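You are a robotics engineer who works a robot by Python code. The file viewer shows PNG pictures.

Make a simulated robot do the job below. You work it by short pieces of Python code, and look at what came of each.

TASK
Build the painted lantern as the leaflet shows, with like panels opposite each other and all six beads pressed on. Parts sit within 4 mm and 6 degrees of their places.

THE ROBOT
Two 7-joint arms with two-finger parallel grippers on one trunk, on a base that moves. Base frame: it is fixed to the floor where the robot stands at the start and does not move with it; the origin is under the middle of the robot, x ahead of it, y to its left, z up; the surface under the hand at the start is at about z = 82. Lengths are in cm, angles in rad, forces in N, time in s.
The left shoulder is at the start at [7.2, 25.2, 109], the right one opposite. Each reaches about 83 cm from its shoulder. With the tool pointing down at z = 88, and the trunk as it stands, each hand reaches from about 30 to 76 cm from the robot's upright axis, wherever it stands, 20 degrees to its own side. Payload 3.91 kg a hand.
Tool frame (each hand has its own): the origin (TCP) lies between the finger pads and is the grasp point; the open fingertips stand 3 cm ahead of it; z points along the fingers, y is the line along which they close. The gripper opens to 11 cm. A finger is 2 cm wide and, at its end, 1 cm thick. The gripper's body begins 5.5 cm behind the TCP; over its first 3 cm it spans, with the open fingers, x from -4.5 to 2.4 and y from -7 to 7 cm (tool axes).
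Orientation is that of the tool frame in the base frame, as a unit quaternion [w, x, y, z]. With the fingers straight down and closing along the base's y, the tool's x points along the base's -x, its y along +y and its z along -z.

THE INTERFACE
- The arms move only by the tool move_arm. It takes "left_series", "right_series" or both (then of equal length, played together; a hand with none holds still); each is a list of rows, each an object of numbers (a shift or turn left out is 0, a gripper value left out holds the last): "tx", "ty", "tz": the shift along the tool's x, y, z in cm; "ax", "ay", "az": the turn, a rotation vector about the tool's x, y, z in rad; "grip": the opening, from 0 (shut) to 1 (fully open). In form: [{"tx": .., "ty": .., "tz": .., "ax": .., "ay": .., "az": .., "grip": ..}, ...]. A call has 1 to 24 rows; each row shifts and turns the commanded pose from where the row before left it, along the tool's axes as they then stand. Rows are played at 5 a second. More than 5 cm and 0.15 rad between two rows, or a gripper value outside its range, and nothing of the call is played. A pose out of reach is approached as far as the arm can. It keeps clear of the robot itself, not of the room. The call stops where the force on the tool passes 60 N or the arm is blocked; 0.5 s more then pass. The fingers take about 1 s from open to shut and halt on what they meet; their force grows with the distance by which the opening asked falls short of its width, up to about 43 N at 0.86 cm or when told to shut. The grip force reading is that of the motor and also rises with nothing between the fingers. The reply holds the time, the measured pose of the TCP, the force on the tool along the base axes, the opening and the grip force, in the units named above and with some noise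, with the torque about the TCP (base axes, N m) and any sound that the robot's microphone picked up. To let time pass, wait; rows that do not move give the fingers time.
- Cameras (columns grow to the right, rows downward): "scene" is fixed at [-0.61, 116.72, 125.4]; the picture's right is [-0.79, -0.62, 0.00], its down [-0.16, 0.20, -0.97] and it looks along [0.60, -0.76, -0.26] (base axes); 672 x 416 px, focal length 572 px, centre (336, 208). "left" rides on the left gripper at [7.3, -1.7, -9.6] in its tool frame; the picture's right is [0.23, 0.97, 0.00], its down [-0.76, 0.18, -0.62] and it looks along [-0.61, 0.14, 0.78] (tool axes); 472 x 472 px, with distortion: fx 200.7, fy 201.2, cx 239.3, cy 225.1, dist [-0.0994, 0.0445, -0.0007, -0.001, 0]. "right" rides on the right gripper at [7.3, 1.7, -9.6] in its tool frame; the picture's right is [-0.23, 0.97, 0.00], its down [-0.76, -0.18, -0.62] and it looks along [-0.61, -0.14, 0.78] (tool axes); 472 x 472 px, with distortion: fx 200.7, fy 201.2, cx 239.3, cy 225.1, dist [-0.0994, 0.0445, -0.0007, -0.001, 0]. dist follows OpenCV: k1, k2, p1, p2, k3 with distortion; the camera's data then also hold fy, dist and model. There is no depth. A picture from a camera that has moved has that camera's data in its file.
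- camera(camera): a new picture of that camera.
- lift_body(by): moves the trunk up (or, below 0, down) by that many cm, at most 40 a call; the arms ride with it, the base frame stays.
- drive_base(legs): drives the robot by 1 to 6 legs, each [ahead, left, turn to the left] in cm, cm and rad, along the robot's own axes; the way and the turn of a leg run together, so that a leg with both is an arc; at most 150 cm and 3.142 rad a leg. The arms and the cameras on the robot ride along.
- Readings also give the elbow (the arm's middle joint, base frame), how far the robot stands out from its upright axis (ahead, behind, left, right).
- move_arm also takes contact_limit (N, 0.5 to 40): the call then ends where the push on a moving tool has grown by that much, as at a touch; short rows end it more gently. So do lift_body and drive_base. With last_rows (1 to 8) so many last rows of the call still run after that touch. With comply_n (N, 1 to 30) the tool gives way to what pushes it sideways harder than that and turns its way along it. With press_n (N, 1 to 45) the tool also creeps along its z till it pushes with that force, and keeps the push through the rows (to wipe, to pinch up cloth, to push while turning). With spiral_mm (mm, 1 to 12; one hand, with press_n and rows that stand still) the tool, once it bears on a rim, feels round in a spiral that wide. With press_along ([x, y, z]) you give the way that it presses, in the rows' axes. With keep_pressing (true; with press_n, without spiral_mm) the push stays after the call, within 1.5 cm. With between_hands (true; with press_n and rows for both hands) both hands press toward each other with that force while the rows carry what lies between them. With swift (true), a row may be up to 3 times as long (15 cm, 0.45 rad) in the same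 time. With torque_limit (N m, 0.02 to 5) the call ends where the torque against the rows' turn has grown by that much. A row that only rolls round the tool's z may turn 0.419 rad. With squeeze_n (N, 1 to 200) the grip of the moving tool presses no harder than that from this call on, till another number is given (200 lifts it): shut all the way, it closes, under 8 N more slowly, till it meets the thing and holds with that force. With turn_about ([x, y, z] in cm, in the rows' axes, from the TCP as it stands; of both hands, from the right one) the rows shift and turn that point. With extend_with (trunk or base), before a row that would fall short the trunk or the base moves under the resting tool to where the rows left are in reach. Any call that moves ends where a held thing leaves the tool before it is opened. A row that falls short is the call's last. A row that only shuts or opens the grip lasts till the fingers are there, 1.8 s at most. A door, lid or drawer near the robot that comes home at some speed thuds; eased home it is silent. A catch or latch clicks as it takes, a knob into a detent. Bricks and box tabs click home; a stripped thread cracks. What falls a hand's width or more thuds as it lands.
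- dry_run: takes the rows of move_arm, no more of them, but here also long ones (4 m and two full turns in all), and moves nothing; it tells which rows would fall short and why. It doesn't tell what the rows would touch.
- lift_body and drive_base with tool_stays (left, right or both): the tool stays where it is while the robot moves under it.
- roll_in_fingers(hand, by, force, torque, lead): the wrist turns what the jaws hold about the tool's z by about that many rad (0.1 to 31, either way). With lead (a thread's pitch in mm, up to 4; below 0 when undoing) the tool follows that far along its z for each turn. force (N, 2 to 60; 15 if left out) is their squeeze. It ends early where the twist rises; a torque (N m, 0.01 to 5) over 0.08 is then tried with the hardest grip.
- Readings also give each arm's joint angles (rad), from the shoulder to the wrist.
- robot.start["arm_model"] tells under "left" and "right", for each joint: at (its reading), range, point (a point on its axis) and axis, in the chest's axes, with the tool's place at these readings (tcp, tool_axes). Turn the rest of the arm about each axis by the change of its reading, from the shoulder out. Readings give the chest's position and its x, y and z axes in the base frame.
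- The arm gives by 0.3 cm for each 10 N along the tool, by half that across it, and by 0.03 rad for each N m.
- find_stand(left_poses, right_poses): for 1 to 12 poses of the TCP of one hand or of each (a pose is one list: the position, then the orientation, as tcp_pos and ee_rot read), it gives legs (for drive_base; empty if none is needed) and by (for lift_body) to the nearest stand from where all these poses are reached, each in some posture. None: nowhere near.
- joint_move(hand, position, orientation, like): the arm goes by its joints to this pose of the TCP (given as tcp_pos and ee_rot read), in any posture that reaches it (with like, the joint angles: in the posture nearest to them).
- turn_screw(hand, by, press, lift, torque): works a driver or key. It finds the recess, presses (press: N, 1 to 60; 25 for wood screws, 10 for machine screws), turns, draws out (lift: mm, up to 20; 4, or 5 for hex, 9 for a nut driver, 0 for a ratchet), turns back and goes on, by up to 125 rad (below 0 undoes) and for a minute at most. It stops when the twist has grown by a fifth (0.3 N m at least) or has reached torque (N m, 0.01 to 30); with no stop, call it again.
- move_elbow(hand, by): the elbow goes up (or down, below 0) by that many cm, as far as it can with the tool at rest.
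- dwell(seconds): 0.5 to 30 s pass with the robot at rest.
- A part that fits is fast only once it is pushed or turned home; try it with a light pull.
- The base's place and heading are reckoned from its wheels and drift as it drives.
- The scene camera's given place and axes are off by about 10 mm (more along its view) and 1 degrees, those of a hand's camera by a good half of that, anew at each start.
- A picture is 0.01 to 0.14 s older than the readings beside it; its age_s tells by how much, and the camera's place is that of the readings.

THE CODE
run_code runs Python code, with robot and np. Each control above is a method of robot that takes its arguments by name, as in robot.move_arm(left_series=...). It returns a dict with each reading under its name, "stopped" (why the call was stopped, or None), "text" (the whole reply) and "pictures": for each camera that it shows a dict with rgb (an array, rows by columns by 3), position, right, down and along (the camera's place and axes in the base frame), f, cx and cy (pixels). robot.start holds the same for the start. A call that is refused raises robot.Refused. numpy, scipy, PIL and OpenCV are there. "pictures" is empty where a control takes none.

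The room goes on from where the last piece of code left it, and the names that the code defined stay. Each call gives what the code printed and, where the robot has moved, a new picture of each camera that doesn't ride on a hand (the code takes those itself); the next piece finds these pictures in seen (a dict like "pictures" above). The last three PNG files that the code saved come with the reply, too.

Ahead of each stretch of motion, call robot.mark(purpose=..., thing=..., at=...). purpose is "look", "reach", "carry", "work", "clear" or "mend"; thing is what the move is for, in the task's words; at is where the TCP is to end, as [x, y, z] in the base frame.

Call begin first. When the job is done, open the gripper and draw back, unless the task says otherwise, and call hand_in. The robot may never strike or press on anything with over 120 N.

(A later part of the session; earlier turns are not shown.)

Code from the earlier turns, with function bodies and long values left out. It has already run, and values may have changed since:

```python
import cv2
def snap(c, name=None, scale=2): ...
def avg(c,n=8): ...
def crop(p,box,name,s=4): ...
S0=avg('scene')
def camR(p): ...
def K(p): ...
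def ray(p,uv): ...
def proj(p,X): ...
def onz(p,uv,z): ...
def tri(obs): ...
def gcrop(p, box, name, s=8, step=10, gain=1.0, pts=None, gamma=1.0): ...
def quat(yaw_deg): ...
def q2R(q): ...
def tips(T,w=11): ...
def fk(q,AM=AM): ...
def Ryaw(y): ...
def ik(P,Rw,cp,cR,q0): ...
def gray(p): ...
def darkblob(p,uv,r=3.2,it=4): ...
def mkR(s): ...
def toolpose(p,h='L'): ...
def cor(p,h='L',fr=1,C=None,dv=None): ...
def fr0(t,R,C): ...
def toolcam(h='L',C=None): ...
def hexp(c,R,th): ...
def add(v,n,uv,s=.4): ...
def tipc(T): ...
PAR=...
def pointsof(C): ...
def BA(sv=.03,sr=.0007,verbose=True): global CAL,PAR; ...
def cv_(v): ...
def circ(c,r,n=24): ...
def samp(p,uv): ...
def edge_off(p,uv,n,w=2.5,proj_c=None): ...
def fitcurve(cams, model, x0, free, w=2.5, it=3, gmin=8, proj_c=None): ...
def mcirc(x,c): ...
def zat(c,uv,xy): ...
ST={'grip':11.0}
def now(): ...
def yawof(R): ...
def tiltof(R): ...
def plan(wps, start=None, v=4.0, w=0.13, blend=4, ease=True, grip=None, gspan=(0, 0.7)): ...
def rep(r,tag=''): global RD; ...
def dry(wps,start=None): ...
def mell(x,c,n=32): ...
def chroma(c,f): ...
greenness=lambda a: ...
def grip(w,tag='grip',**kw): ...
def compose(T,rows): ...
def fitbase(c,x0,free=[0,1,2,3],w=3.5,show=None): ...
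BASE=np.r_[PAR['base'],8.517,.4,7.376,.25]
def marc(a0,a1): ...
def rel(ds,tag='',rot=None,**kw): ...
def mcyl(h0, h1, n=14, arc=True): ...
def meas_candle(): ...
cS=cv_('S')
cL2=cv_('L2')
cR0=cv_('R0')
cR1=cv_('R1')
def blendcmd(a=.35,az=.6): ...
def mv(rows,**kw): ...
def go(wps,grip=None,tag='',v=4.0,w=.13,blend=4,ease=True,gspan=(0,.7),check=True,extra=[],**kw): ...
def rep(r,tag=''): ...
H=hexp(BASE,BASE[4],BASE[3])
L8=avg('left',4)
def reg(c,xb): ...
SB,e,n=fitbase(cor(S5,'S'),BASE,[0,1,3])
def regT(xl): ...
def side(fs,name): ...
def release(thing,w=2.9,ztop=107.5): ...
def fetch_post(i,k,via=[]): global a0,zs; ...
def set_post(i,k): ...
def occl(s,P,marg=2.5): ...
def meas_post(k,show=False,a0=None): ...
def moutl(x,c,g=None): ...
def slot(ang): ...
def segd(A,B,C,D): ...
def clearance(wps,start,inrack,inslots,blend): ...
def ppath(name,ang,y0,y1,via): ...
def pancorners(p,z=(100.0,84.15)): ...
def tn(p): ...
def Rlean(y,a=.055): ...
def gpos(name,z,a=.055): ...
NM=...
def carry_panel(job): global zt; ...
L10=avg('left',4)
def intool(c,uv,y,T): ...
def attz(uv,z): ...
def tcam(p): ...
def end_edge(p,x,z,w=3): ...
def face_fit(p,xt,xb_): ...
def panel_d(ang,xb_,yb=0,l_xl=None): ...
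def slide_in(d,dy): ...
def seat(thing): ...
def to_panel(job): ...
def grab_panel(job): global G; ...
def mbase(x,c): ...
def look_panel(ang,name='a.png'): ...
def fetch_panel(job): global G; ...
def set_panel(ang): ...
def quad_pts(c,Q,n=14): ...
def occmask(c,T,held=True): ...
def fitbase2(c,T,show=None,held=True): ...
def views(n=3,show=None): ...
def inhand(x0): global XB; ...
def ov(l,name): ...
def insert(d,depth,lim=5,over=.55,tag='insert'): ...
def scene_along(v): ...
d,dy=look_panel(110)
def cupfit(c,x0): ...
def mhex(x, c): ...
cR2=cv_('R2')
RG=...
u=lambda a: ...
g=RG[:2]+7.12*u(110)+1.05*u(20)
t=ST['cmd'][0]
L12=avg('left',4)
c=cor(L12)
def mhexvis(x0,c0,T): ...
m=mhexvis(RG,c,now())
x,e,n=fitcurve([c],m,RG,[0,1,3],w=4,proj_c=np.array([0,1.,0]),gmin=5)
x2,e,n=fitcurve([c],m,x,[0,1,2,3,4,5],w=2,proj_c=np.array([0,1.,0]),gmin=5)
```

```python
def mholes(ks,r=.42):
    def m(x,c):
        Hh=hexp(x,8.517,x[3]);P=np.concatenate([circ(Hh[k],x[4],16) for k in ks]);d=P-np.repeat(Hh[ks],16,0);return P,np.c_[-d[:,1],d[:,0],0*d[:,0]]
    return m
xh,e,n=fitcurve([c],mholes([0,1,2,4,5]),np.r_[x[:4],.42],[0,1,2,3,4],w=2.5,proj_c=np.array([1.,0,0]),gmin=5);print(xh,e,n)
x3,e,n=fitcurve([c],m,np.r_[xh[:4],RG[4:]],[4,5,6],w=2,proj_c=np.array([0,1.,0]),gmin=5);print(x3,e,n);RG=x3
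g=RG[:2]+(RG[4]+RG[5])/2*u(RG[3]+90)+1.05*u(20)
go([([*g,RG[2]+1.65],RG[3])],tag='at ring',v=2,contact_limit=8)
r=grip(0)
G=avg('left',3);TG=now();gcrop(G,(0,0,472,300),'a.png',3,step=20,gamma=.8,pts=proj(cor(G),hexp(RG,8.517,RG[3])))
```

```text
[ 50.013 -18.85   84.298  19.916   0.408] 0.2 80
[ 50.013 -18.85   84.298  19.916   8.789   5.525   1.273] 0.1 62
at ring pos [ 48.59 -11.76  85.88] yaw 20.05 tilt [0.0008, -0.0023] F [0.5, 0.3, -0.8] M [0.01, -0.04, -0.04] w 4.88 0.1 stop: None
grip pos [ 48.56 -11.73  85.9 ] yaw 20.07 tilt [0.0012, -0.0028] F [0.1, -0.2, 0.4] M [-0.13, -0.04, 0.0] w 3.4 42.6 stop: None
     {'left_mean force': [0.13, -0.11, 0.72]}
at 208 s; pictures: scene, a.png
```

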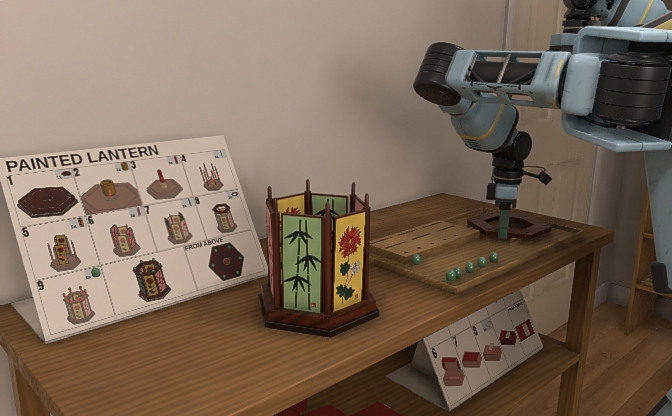

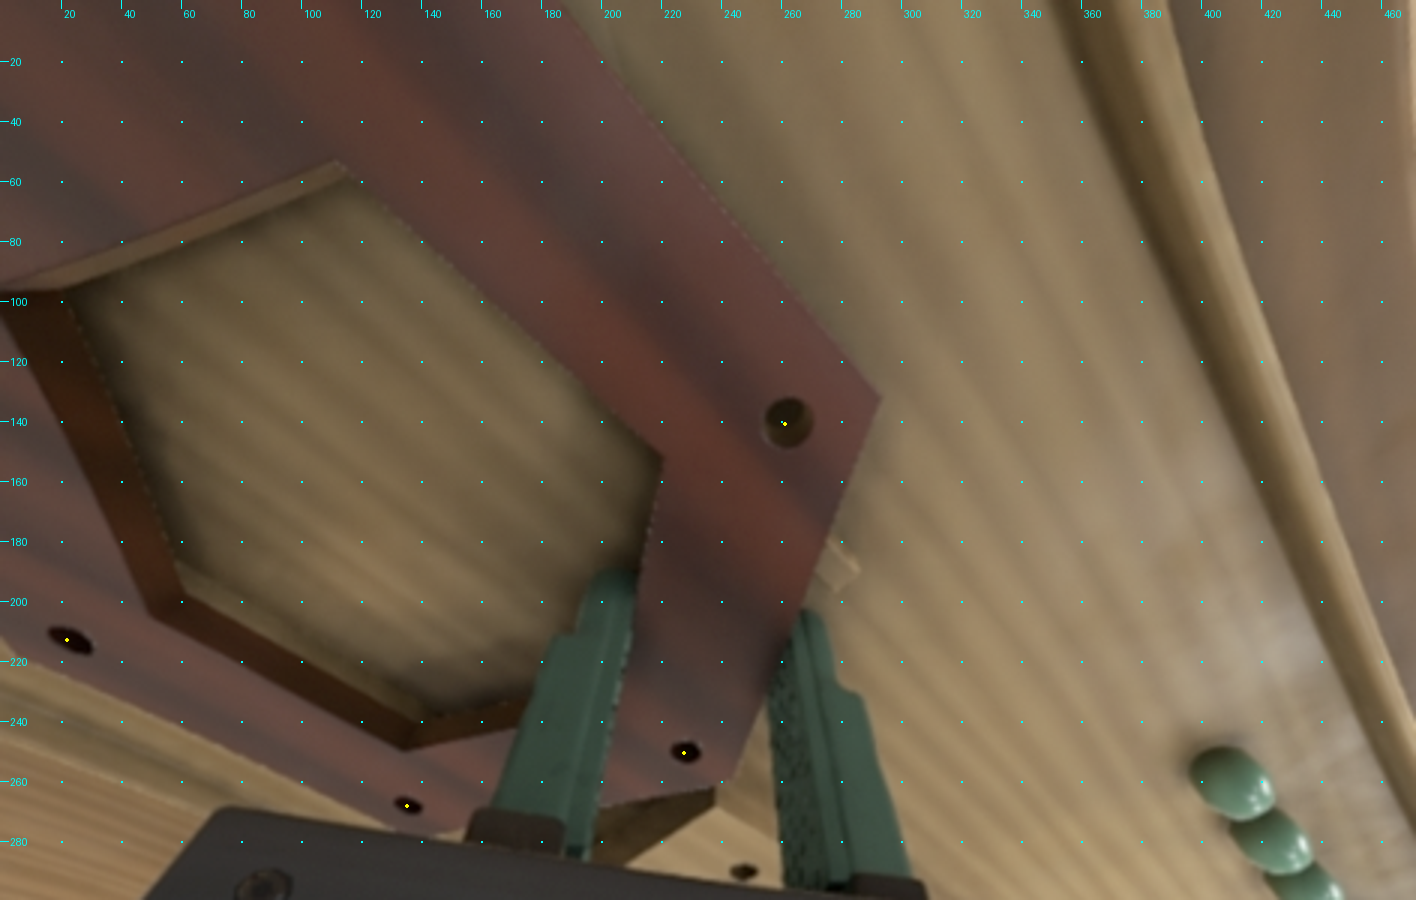

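```python
t,R=now();xr,e,n=fitcurve([cor(G)],mholes([0,1,2,5]),np.r_[RG[:4],.41],[0,1,3],w=2.5,proj_c=np.array([1.,0,0]),gmin=5);print(xr,e)
RIN=R.T@(xr[:3]-t);g=BASE[:2]+(t-xr[:3])[:2];tc=ST['cmd'][0]
robot.mark(purpose='carry',thing='top ring',at=[*g,103.6])
go([([tc[0],tc[1],96],20),([52,16,110],20),([*g,110],20),([*g,107.0],20)],blend=[5,8,2.5],tag='over pins')
print(RD['left_joint angles'],RD['left_elbow'])
L13=avg('left',4);S13=avg('scene',4);c=cor(L13);t,R=now()
gcrop(L13,(0,0,400,300),'a.png',3.5,step=20,gamma=.7,pts=proj(c,np.r_[hexp(t+R@RIN,8.517,20),H+[0,0,18.37]]))
gcrop(S13,(250,150,385,230),'b.png',10,gamma=.7)
```

```text
[ 49.958 -18.783  84.298  19.945   0.41 ] 0.24
over pins pos [ 58.51  52.39 107.03] yaw 20.02 tilt [0.0016, 0.0014] F [0.4, -1.5, -1.7] M [0.08, -0.02, 0.01] w 3.4 42.2 stop: None
[-0.929, 1.094, 1.665, 1.419, 1.368, -1.904, 0.333] [29.2, 48.83, 116.66]
at 213 s; pictures: scene, a.png, b.png
```

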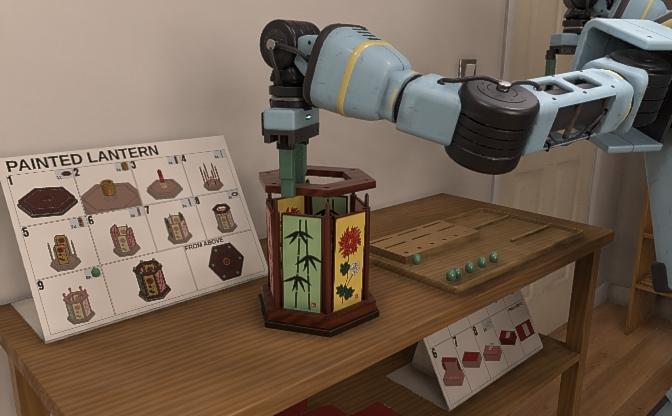

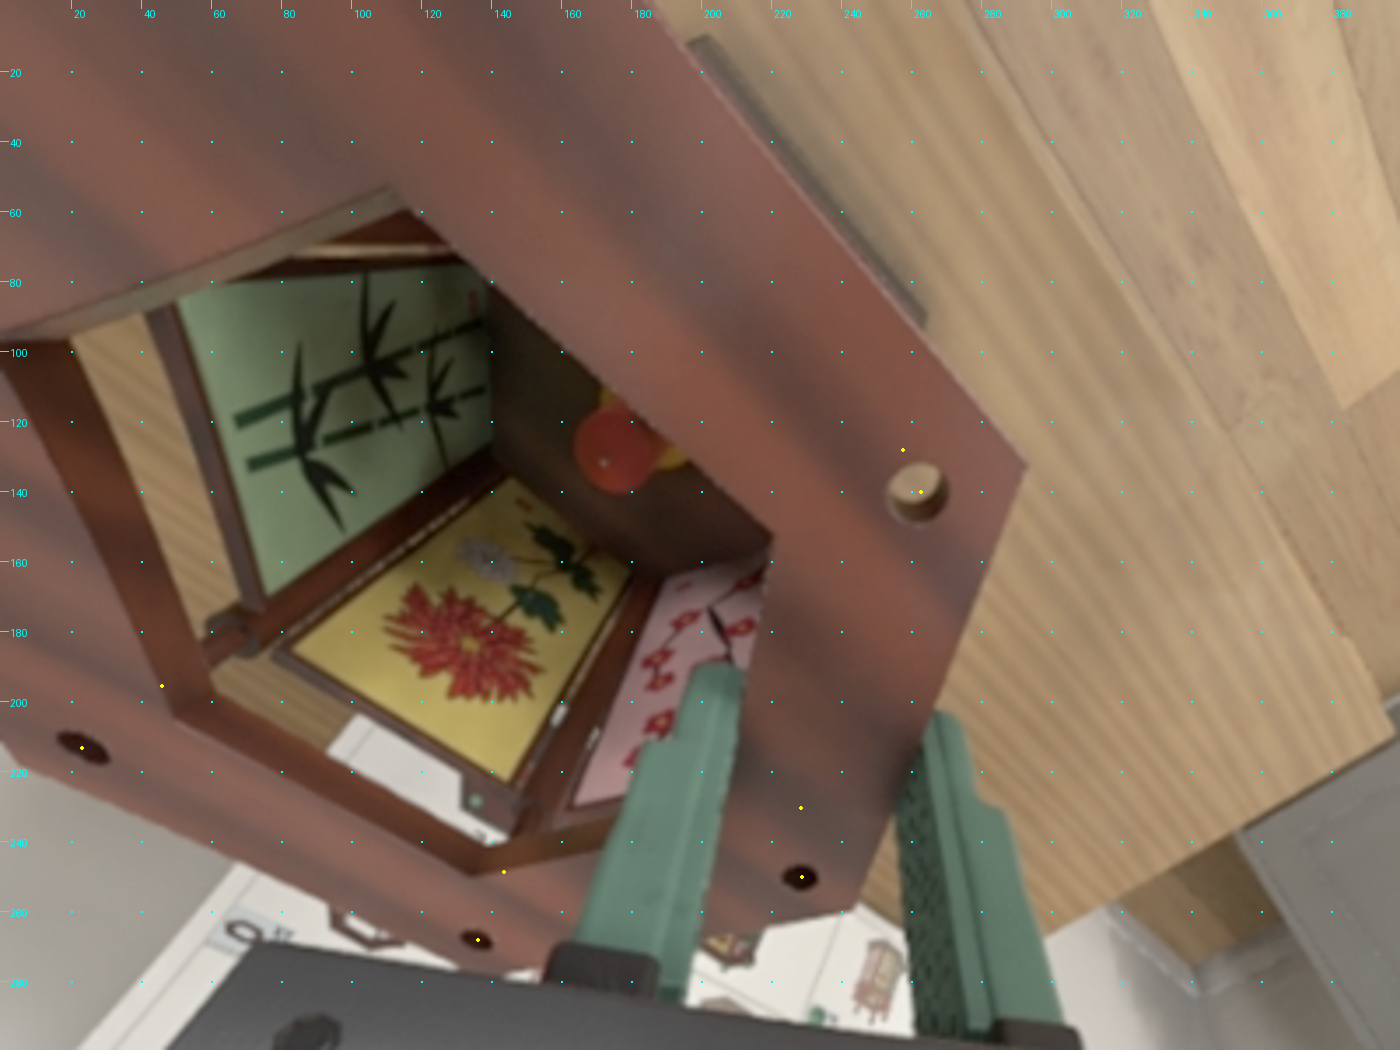

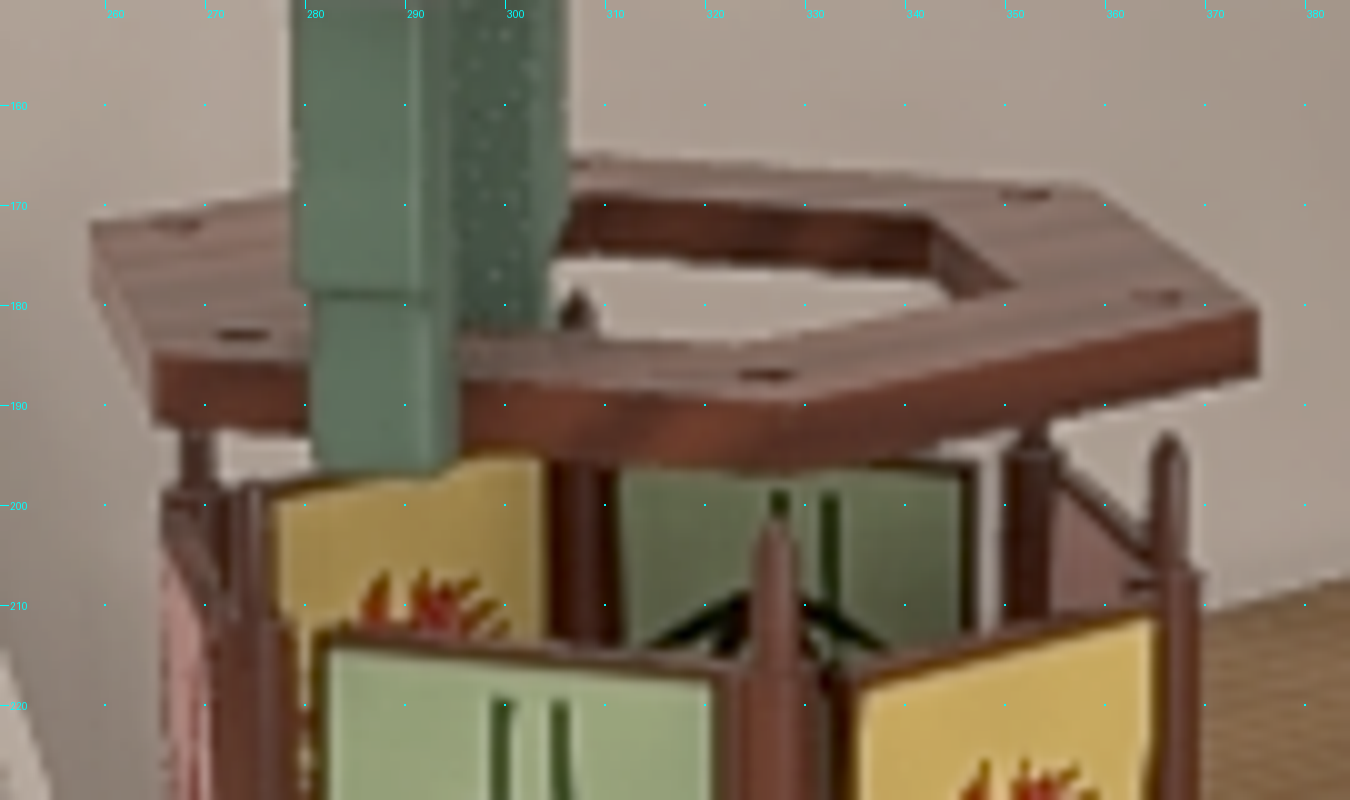

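```python
s=reg(cor(S13,'S'),SB)
tipsS=np.array([(269,185.3),(275,197.3),(327,201.5),(366.3,193),(352.9,181.6),(307.3,178.4)])
print('tips resid',(tipsS-proj(s,H+[0,0,18.37])).round(2).tolist())
hs=np.array([(267.3,172),(273.8,183),(326,187),(365.5,179),(352,169)])
print('holes resid',(hs-proj(s,H[:5]+[0,0,20.65])).round(2).tolist())
rc=t+R@RIN;print('ring centre (reading frame)',rc)
xr2,e,n=fitcurve([c],mholes([0,1,5]),np.r_[rc,20,.41],[0,1,3],w=2.5,proj_c=np.array([1.,0,0]),gmin=5);print(xr2,e)
# references
c8=cor(L8);filled=[];c8=reg(c8,fitbase(c8,BASE)[0]);c10=cor(L10);c10=reg(c10,fitbase(c10,BASE)[0]);filled=[170,350,50,230,290,110]
WK,e=tri([(c8,(148,158.5)),(c10,(322,194.5)),(s,(316.1,240.5))]);print('wick',WK,e)
print('lantern shift by wick',onz(c,(172,131.7),WK[2])-WK)
print('by post5',fitcurve([c],mcirc,np.r_[H[5][:2],100.87,.6],[0,1],w=3)[0][:2]-H[5][:2], onz(c,(65.8,180.8),100.87)-H[5])
PC=hexp(BASE[:3]-[0,0,2.94],9.648/.866,BASE[3]);print('plinth',onz(c,(200.3,9.2),PC[0,2])-PC[3],onz(c,(264.8,90.5),PC[0,2])-PC[2])
gcrop(L13,(40,110,200,250),'a.png',7,gamma=.6,pts=proj(c,np.r_[circ(H[5]+[0,0,16.09],.6,10),circ(H[0]+[0,0,16.09],.6,10),[WK]]))
print('thickness',zat(s,(328,189.7),hexp(rc,8.85/.866,20)[2]),zat(s,(328,197),hexp(rc,8.85/.866,20)[2]))
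```

```text
tips resid [[0.23, -0.07], [-0.05, -0.0], [-0.11, -0.12], [0.09, 0.13], [0.05, -0.07], [0.19, 0.01]]
holes resid [[-1.14, -0.18], [-0.94, -0.01], [-1.14, 0.04], [-1.0, -0.05], [-1.04, 0.11]]
ring centre (reading frame) [ 59.9    45.348 105.399]
[ 59.913  45.37  105.399  19.819   0.41 ] 0.24
wick [59.922 45.266 94.195] [array([0.1, 0.3]), array([-0.5,  0.1]), array([-0.1, -0. ])]
lantern shift by wick [-0.017 -0.031  0.   ]
by post5 [-0.051 -0.012] [-0.137 -0.01  16.09 ]
plinth [ 0.067 -0.354  0.   ] [0.257 0.322 0.   ]
thickness [ 52.185  52.005 105.424] [ 52.183  52.003 104.313]
at 213 s; pictures: a.png
```

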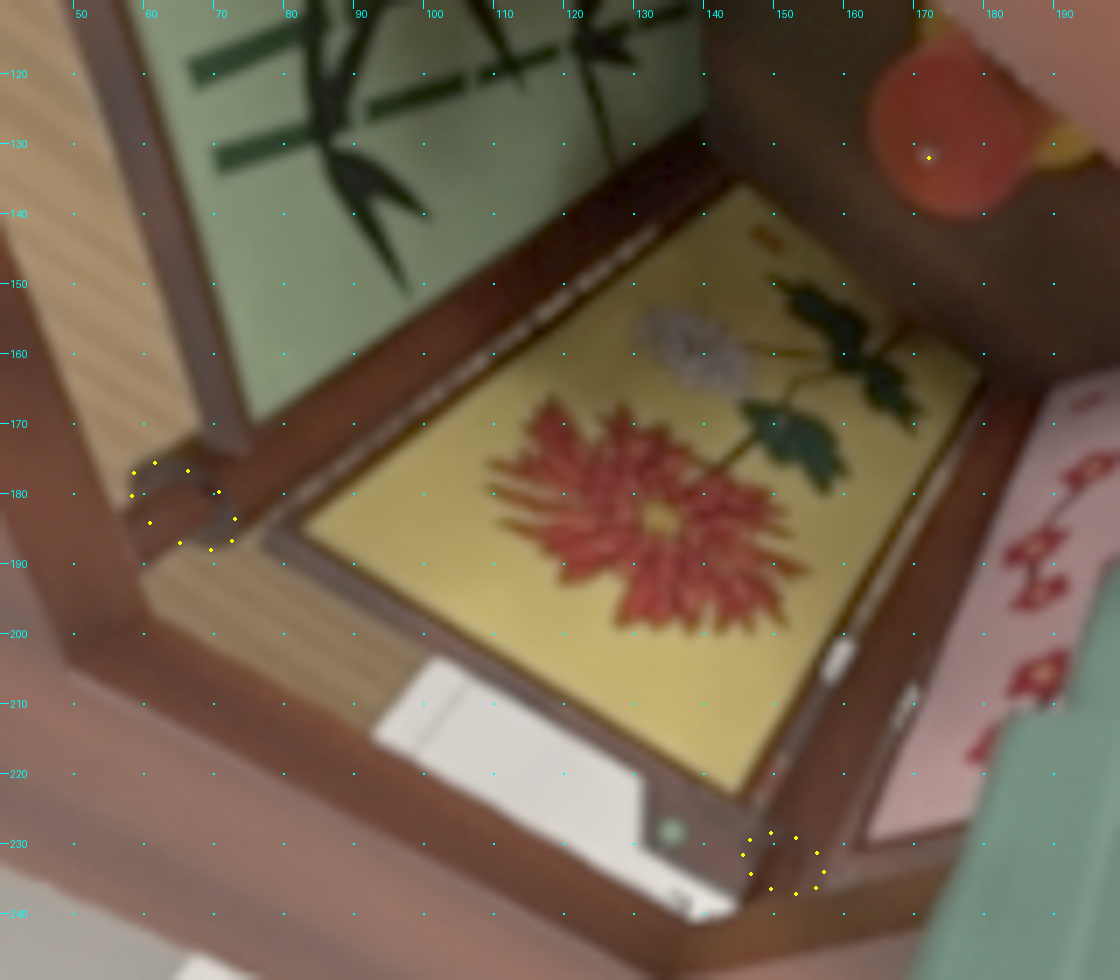

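```python
rel([[-.08,-.18,-.45],[0,0,-.4],[0,0,-.3],[0,0,-.25],[0,0,-.25],[0,0,-.3],[0,0,-.4],[0,0,-.4],[0,0,-.35],[0,0,-.25],[0,0,-.2],[0,0,-.15],[0,0,-.15]],'lower',contact_limit=5)
L14=avg('left',4);S14=avg('scene',4);c=cor(L14);t,R=now();print('ring top',(t+R@RIN)[2])
gcrop(L14,(0,0,400,300),'a.png',3,step=20,gamma=.7,pts=proj(c,np.r_[hexp(t+R@RIN,8.517,20)]))
gcrop(S14,(250,160,385,240),'b.png',10,gamma=.7)
```

```text
lower pos [ 58.37  52.06 103.59] yaw 20.08 tilt [0.0023, -0.0024] F [0.8, -0.6, 0.9] M [0.0, 0.02, 0.02] w 3.4 43.4 stop: stopped in row 13 (left hand): the force on the tool changed by as much as was asked; the 
ring top 101.99523055685114
at 216 s; pictures: scene, a.png, b.png
```

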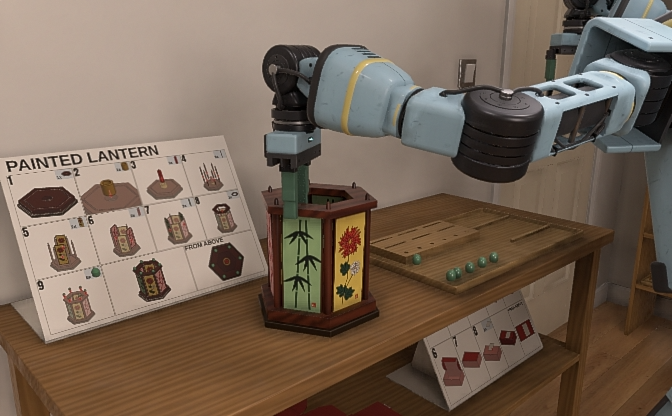

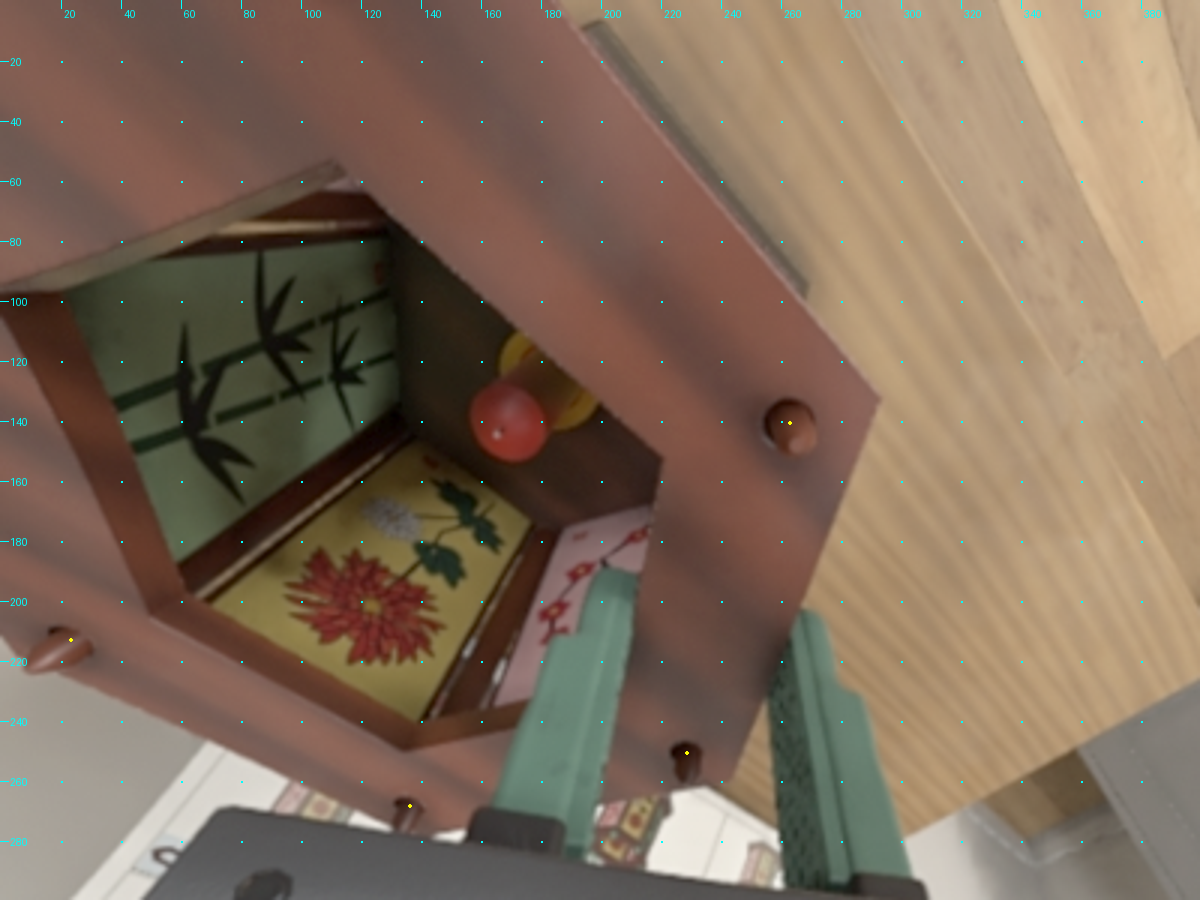

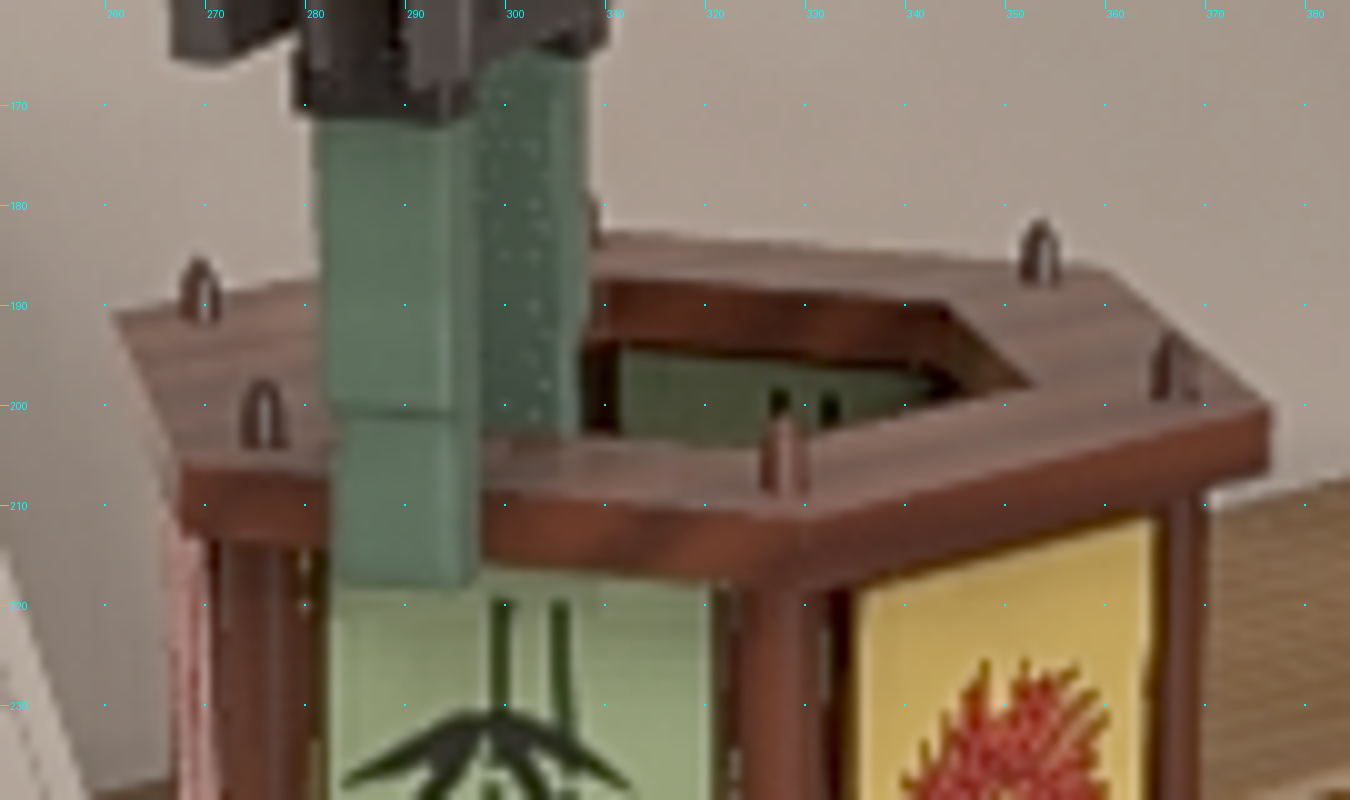

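```python
release('top ring',4.5)
BEAD=np.array([PAR['b%d'%k] for k in range(6)]);print(BEAD)
def to_bead(i,yaw,n,dxy=(0,0)):
    t=ST['cmd'][0];p=BEAD[i]+dxy;robot.mark(purpose='reach',thing='bead %d'%n,at=[*p,85.7])
    y0=yawof(ST['cmd'][1]);f=(t[1]-29)/(t[1]-p[1]);xm=t[0]+(p[0]-t[0])*f
    go([([t[0],t[1],110],None),([xm,29,110],y0+(yaw-y0)*.7),([*p,96],yaw),([*p,89.3],yaw)],blend=[2.5,5,4],grip=3.2,gspan=(.25,1),tag='above bead')
    print(RD['left_joint angles'],RD['left_elbow'])
to_bead(0,-10,1)
L15=avg('left',4);c=cor(L15)
for k in (0,1):
    x0=np.r_[BEAD[k],83.3,.92,1.1];x,e,n=fitcurve([chroma(c,greenness)],mell,x0,[0,1,3],w=4);print(x,e);x,e,n=fitcurve([c],mell,x,[0,1,3],w=2);print(x,e)
    if k==0: xb0=x
gcrop(L15,(190,130,330,240),'a.png',8,gamma=.8,pts=proj(c,mell(xb0,c)[0]))
gcrop(avg('scene',3),(250,160,385,240),'b.png',10,gamma=.7)
```

```text
open pos [ 58.38  52.05 103.6 ] yaw 20.08 tilt [0.0021, -0.0024] F [0.5, -0.4, -0.8] M [0.02, 0.0, 0.01] w 4.51 0.1 stop: None
     {'left_mean force': [0.03, 0.19, 0.1]}
[[44.123  5.153]
 [44.899  9.481]
 [45.652 13.817]
 [46.431 18.157]
 [46.76  20.162]
 [56.466 16.402]]
above bead pos [44.03  4.99 89.45] yaw -10.06 tilt [0.0027, -0.0038] F [0.4, 0.4, -0.4] M [0.01, -0.02, -0.04] w 3.2 0.0 stop: None
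[-0.852, 1.986, 0.674, 2.402, 1.248, -1.094, 1.735] [50.13, 31.44, 123.35]
[44.183  5.006 83.3    0.911  1.1  ] 0.18
[44.311  5.059 83.3    0.886  1.1  ] 0.26
[44.93   9.358 83.3    0.918  1.1  ] 0.16
[44.88   9.357 83.3    0.97   1.1  ] 0.31
at 221 s; pictures: scene, a.png, b.png
```

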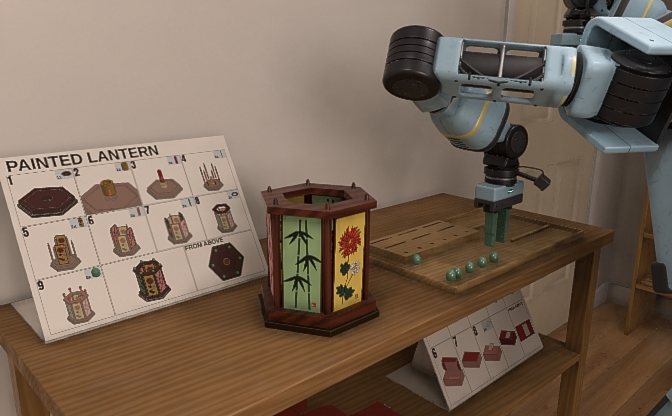

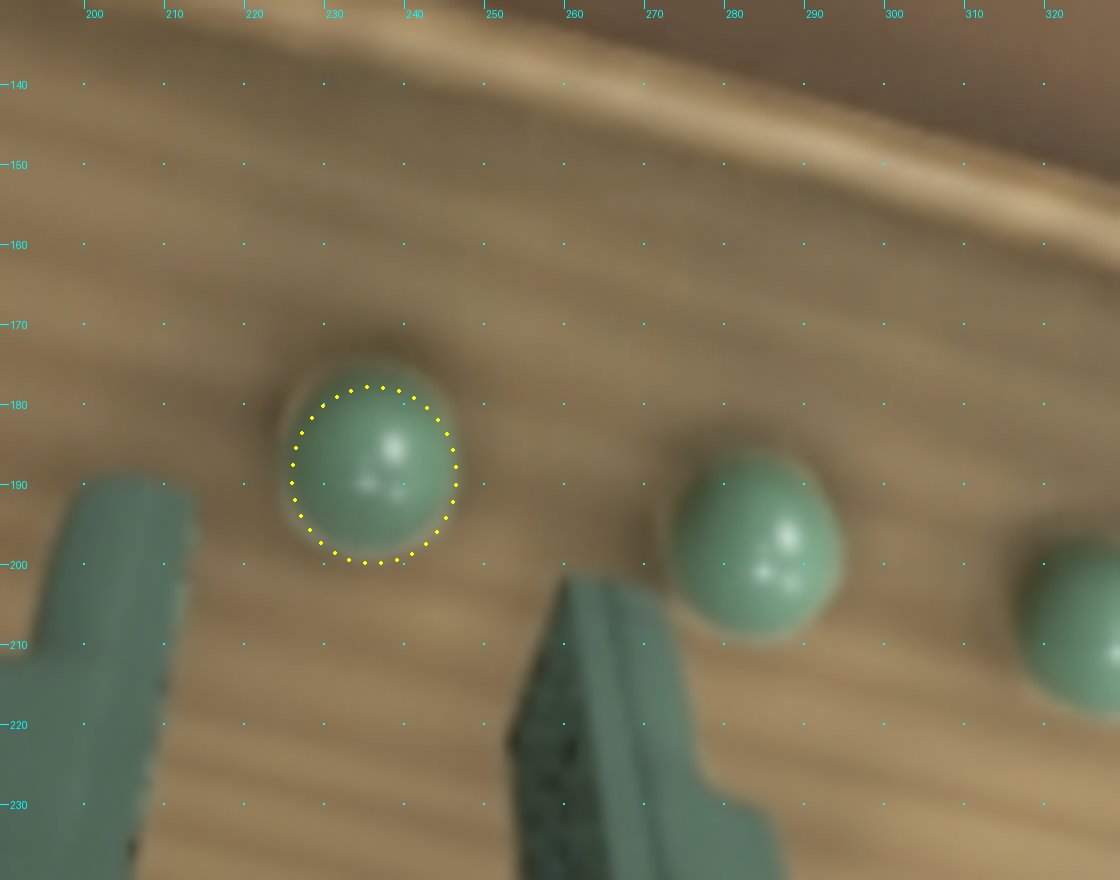

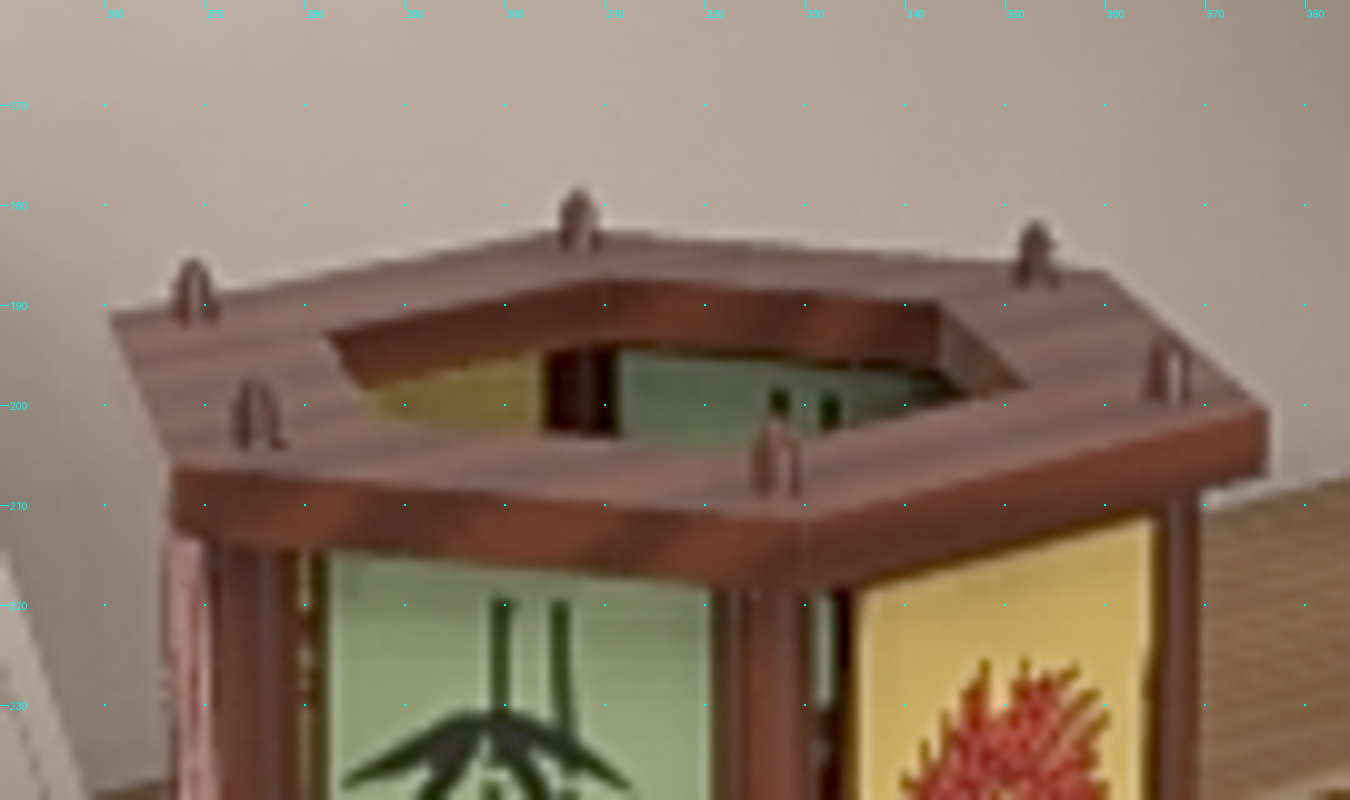

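```python
def grab_bead(i,dxy=(0,0)):
    global zb,G
    c=cor(avg('left',3));x,e,n=fitcurve([chroma(c,greenness)],mell,np.r_[BEAD[i],83.3,.92,1.1],[0,1,3],w=5);print('  bead',x,e)
    assert np.linalg.norm(x[:2]-BEAD[i])<.45 and .8<x[3]<1.05
    t,R=now();d=np.r_[x[:2]+dxy,85.65]-t-R[:,0]*.08
    rel([d*[.6,.6,.3],d*[.4,.4,.35],d*[0,0,.22],d*[0,0,.13]],'at bead',contact_limit=8);assert not RD['stopped']
    r=grip(0);assert 1.6<r['left_gripper_width']<2.15
    zb=now()[0][2]-83.3;G=avg('left',3)
def carry_bead(k,n,yaw=-10):
    t=ST['cmd'][0];y0=yawof(ST['cmd'][1]);g=H[k][:2]+[.08,-.05];f=(29-t[1])/(g[1]-t[1]);xm=t[0]+(g[0]-t[0])*f
    robot.mark(purpose='carry',thing='bead %d'%n,at=[*g,105.4])
    go([([t[0],t[1],96],y0),([xm,29,111],y0+(yaw-y0)*.55),([*g,111],yaw),([*g,107.7],yaw)],blend=[4,5,2.5],tag='over pin')
    print(RD['left_joint angles'],RD['left_elbow'])
grab_bead(0);carry_bead(2,1)
L16=avg('left',4);S16=avg('scene',4);c=cor(L16)
gcrop(G,(200,165,280,245),'t1.jpg',8,gamma=.7);gcrop(L16,(200,165,280,245),'t2.jpg',8,gamma=.7);side(['t1.jpg','t2.jpg'],'a.png')
gcrop(S16,(295,160,365,225),'b.png',12,gamma=.7)
gcrop(L16,(0,0,472,300),'c.png',3,step=20,gamma=.7)
```

```text
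bead [44.187  5.004 83.3    0.913  1.1  ] 0.12
at bead pos [44.29  4.99 85.58] yaw -9.96 tilt [0.0022, -0.0031] F [-0.1, -0.5, 0.4] M [-0.04, 0.01, 0.01] w 3.2 0.0 stop: None
grip pos [44.29  4.99 85.56] yaw -9.95 tilt [0.0021, -0.0031] F [0.8, -1.0, 0.0] M [0.0, 0.05, 0.0] w 1.78 42.7 stop: None
     {'left_mean force': [0.08, 0.32, -0.59]}
over pin pos [ 53.42  50.63 107.77] yaw -10.06 tilt [-0.0035, 0.0021] F [0.4, -0.4, 0.2] M [-0.01, 0.01, -0.02] w 1.78 42.6 stop: None
[-1.002, 0.948, 1.721, 1.651, 1.454, -1.92, -0.098] [24.5, 49.89, 116.58]
at 227 s; pictures: scene, a.png, b.png, c.png
```

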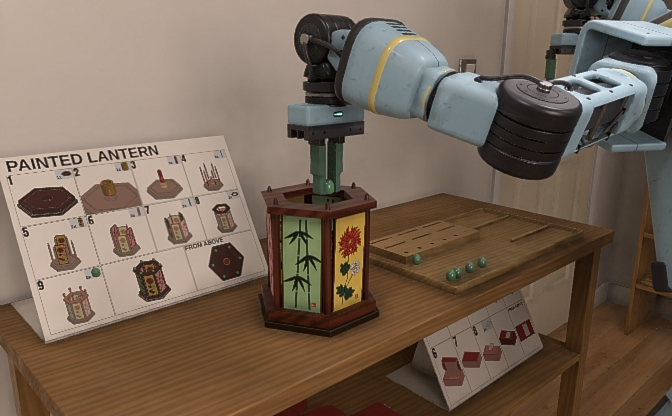

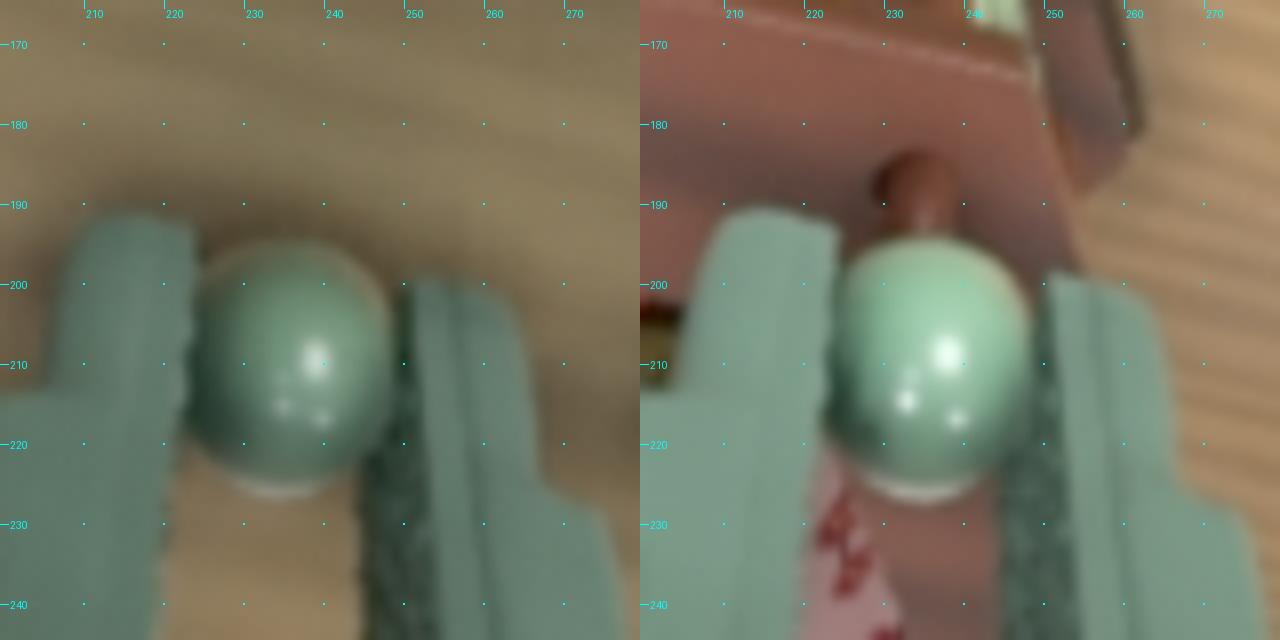

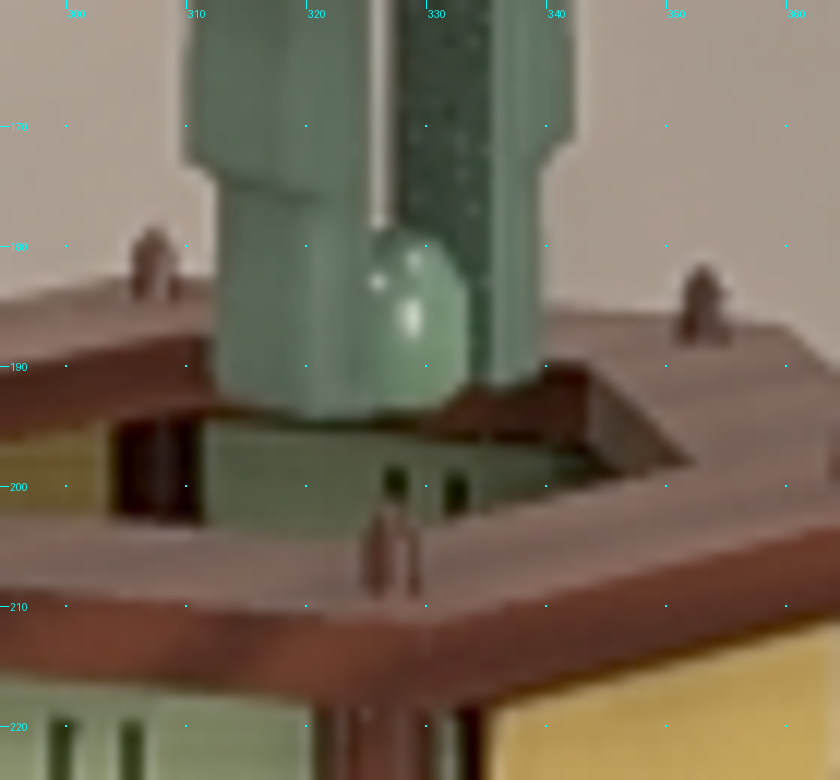

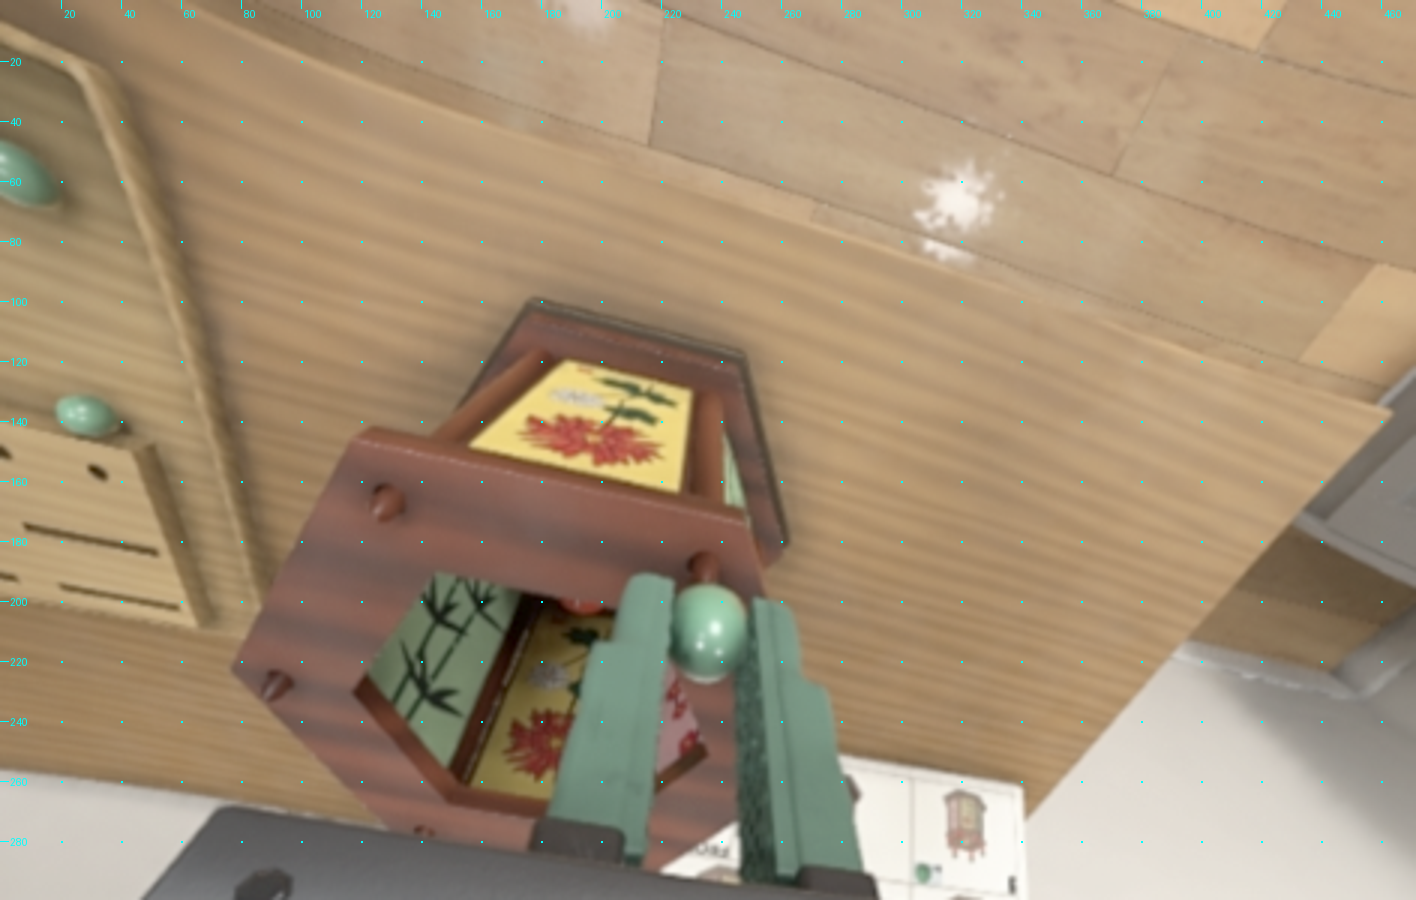

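```python
RM=np.r_[BASE[:2],102.0,19.92,8.82,5.42,1.11]
def ringfit(c,free=[0,1,2,3]):
    ST['w']=2.0;x=RM.copy();x[:2]+=[-.05,-.08];m=mhexvis(x,c,now())
    x,e,n=fitcurve([c],m,x,[0,1],w=4,it=2,gmin=8);x,e,n=fitcurve([c],m,x,free,w=2,gmin=8);return x,e,n,m
def bead_inhand(p):
    c=tcam(p);vs=np.arange(186,236,.1);I=np.mean([samp(c,np.c_[235.4+du-(vs-210)*.04,vs]) for du in(-1,0,1)],0);return vs,I
x,e,n,m=ringfit(c);print(x,e,n);x1,e,n,m=ringfit(c,[0,1,3,4,5]);print(x1,e,n)
t,R=now();b=attz((235.5,210.5),zb);print('bead in tool',b,zb);bw=t+R@b
pin=onz(c,(234.5,187.4),102.0);print('bead',bw,'pin',pin,hexp(x,8.517,x[3])[2],hexp(x1,8.517,x1[3])[2])
s=reg(cor(S16,'S'),SB);print(zat(s,(327,178.5),H[2]),zat(s,(327,193.2),H[2]),zat(s,(327,201.5),H[2]),zat(s,(333.5,187),H[2]))
gcrop(L16,(60,120,300,300),'a.png',5,gamma=.7,pts=proj(c,np.r_[m(x1,c)[0],np.concatenate([circ(h,.41,8) for h in hexp(x1,8.517,x1[3])])]))
gcrop(S0,(455,245,505,280),'b.png',20,gamma=.7)
```

```text
[ 59.869  45.04  102.032  20.036   8.82    5.42    1.11 ] 0.17 71
[ 59.914  45.025 102.     19.956   8.856   5.401   1.11 ] 0.14 71
bead in tool [0.186 0.027 2.265] 2.2647192715039637
bead [ 53.232  50.697 105.501] pin [ 53.324  50.575 102.   ] [ 53.341  50.51  102.032] [ 53.394  50.505 102.   ]
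[ 53.385  50.701 106.731] [ 53.38   50.698 104.464] [ 53.378  50.696 103.169] [ 52.601  50.11  105.43 ]
at 227 s; pictures: a.png, b.png
```

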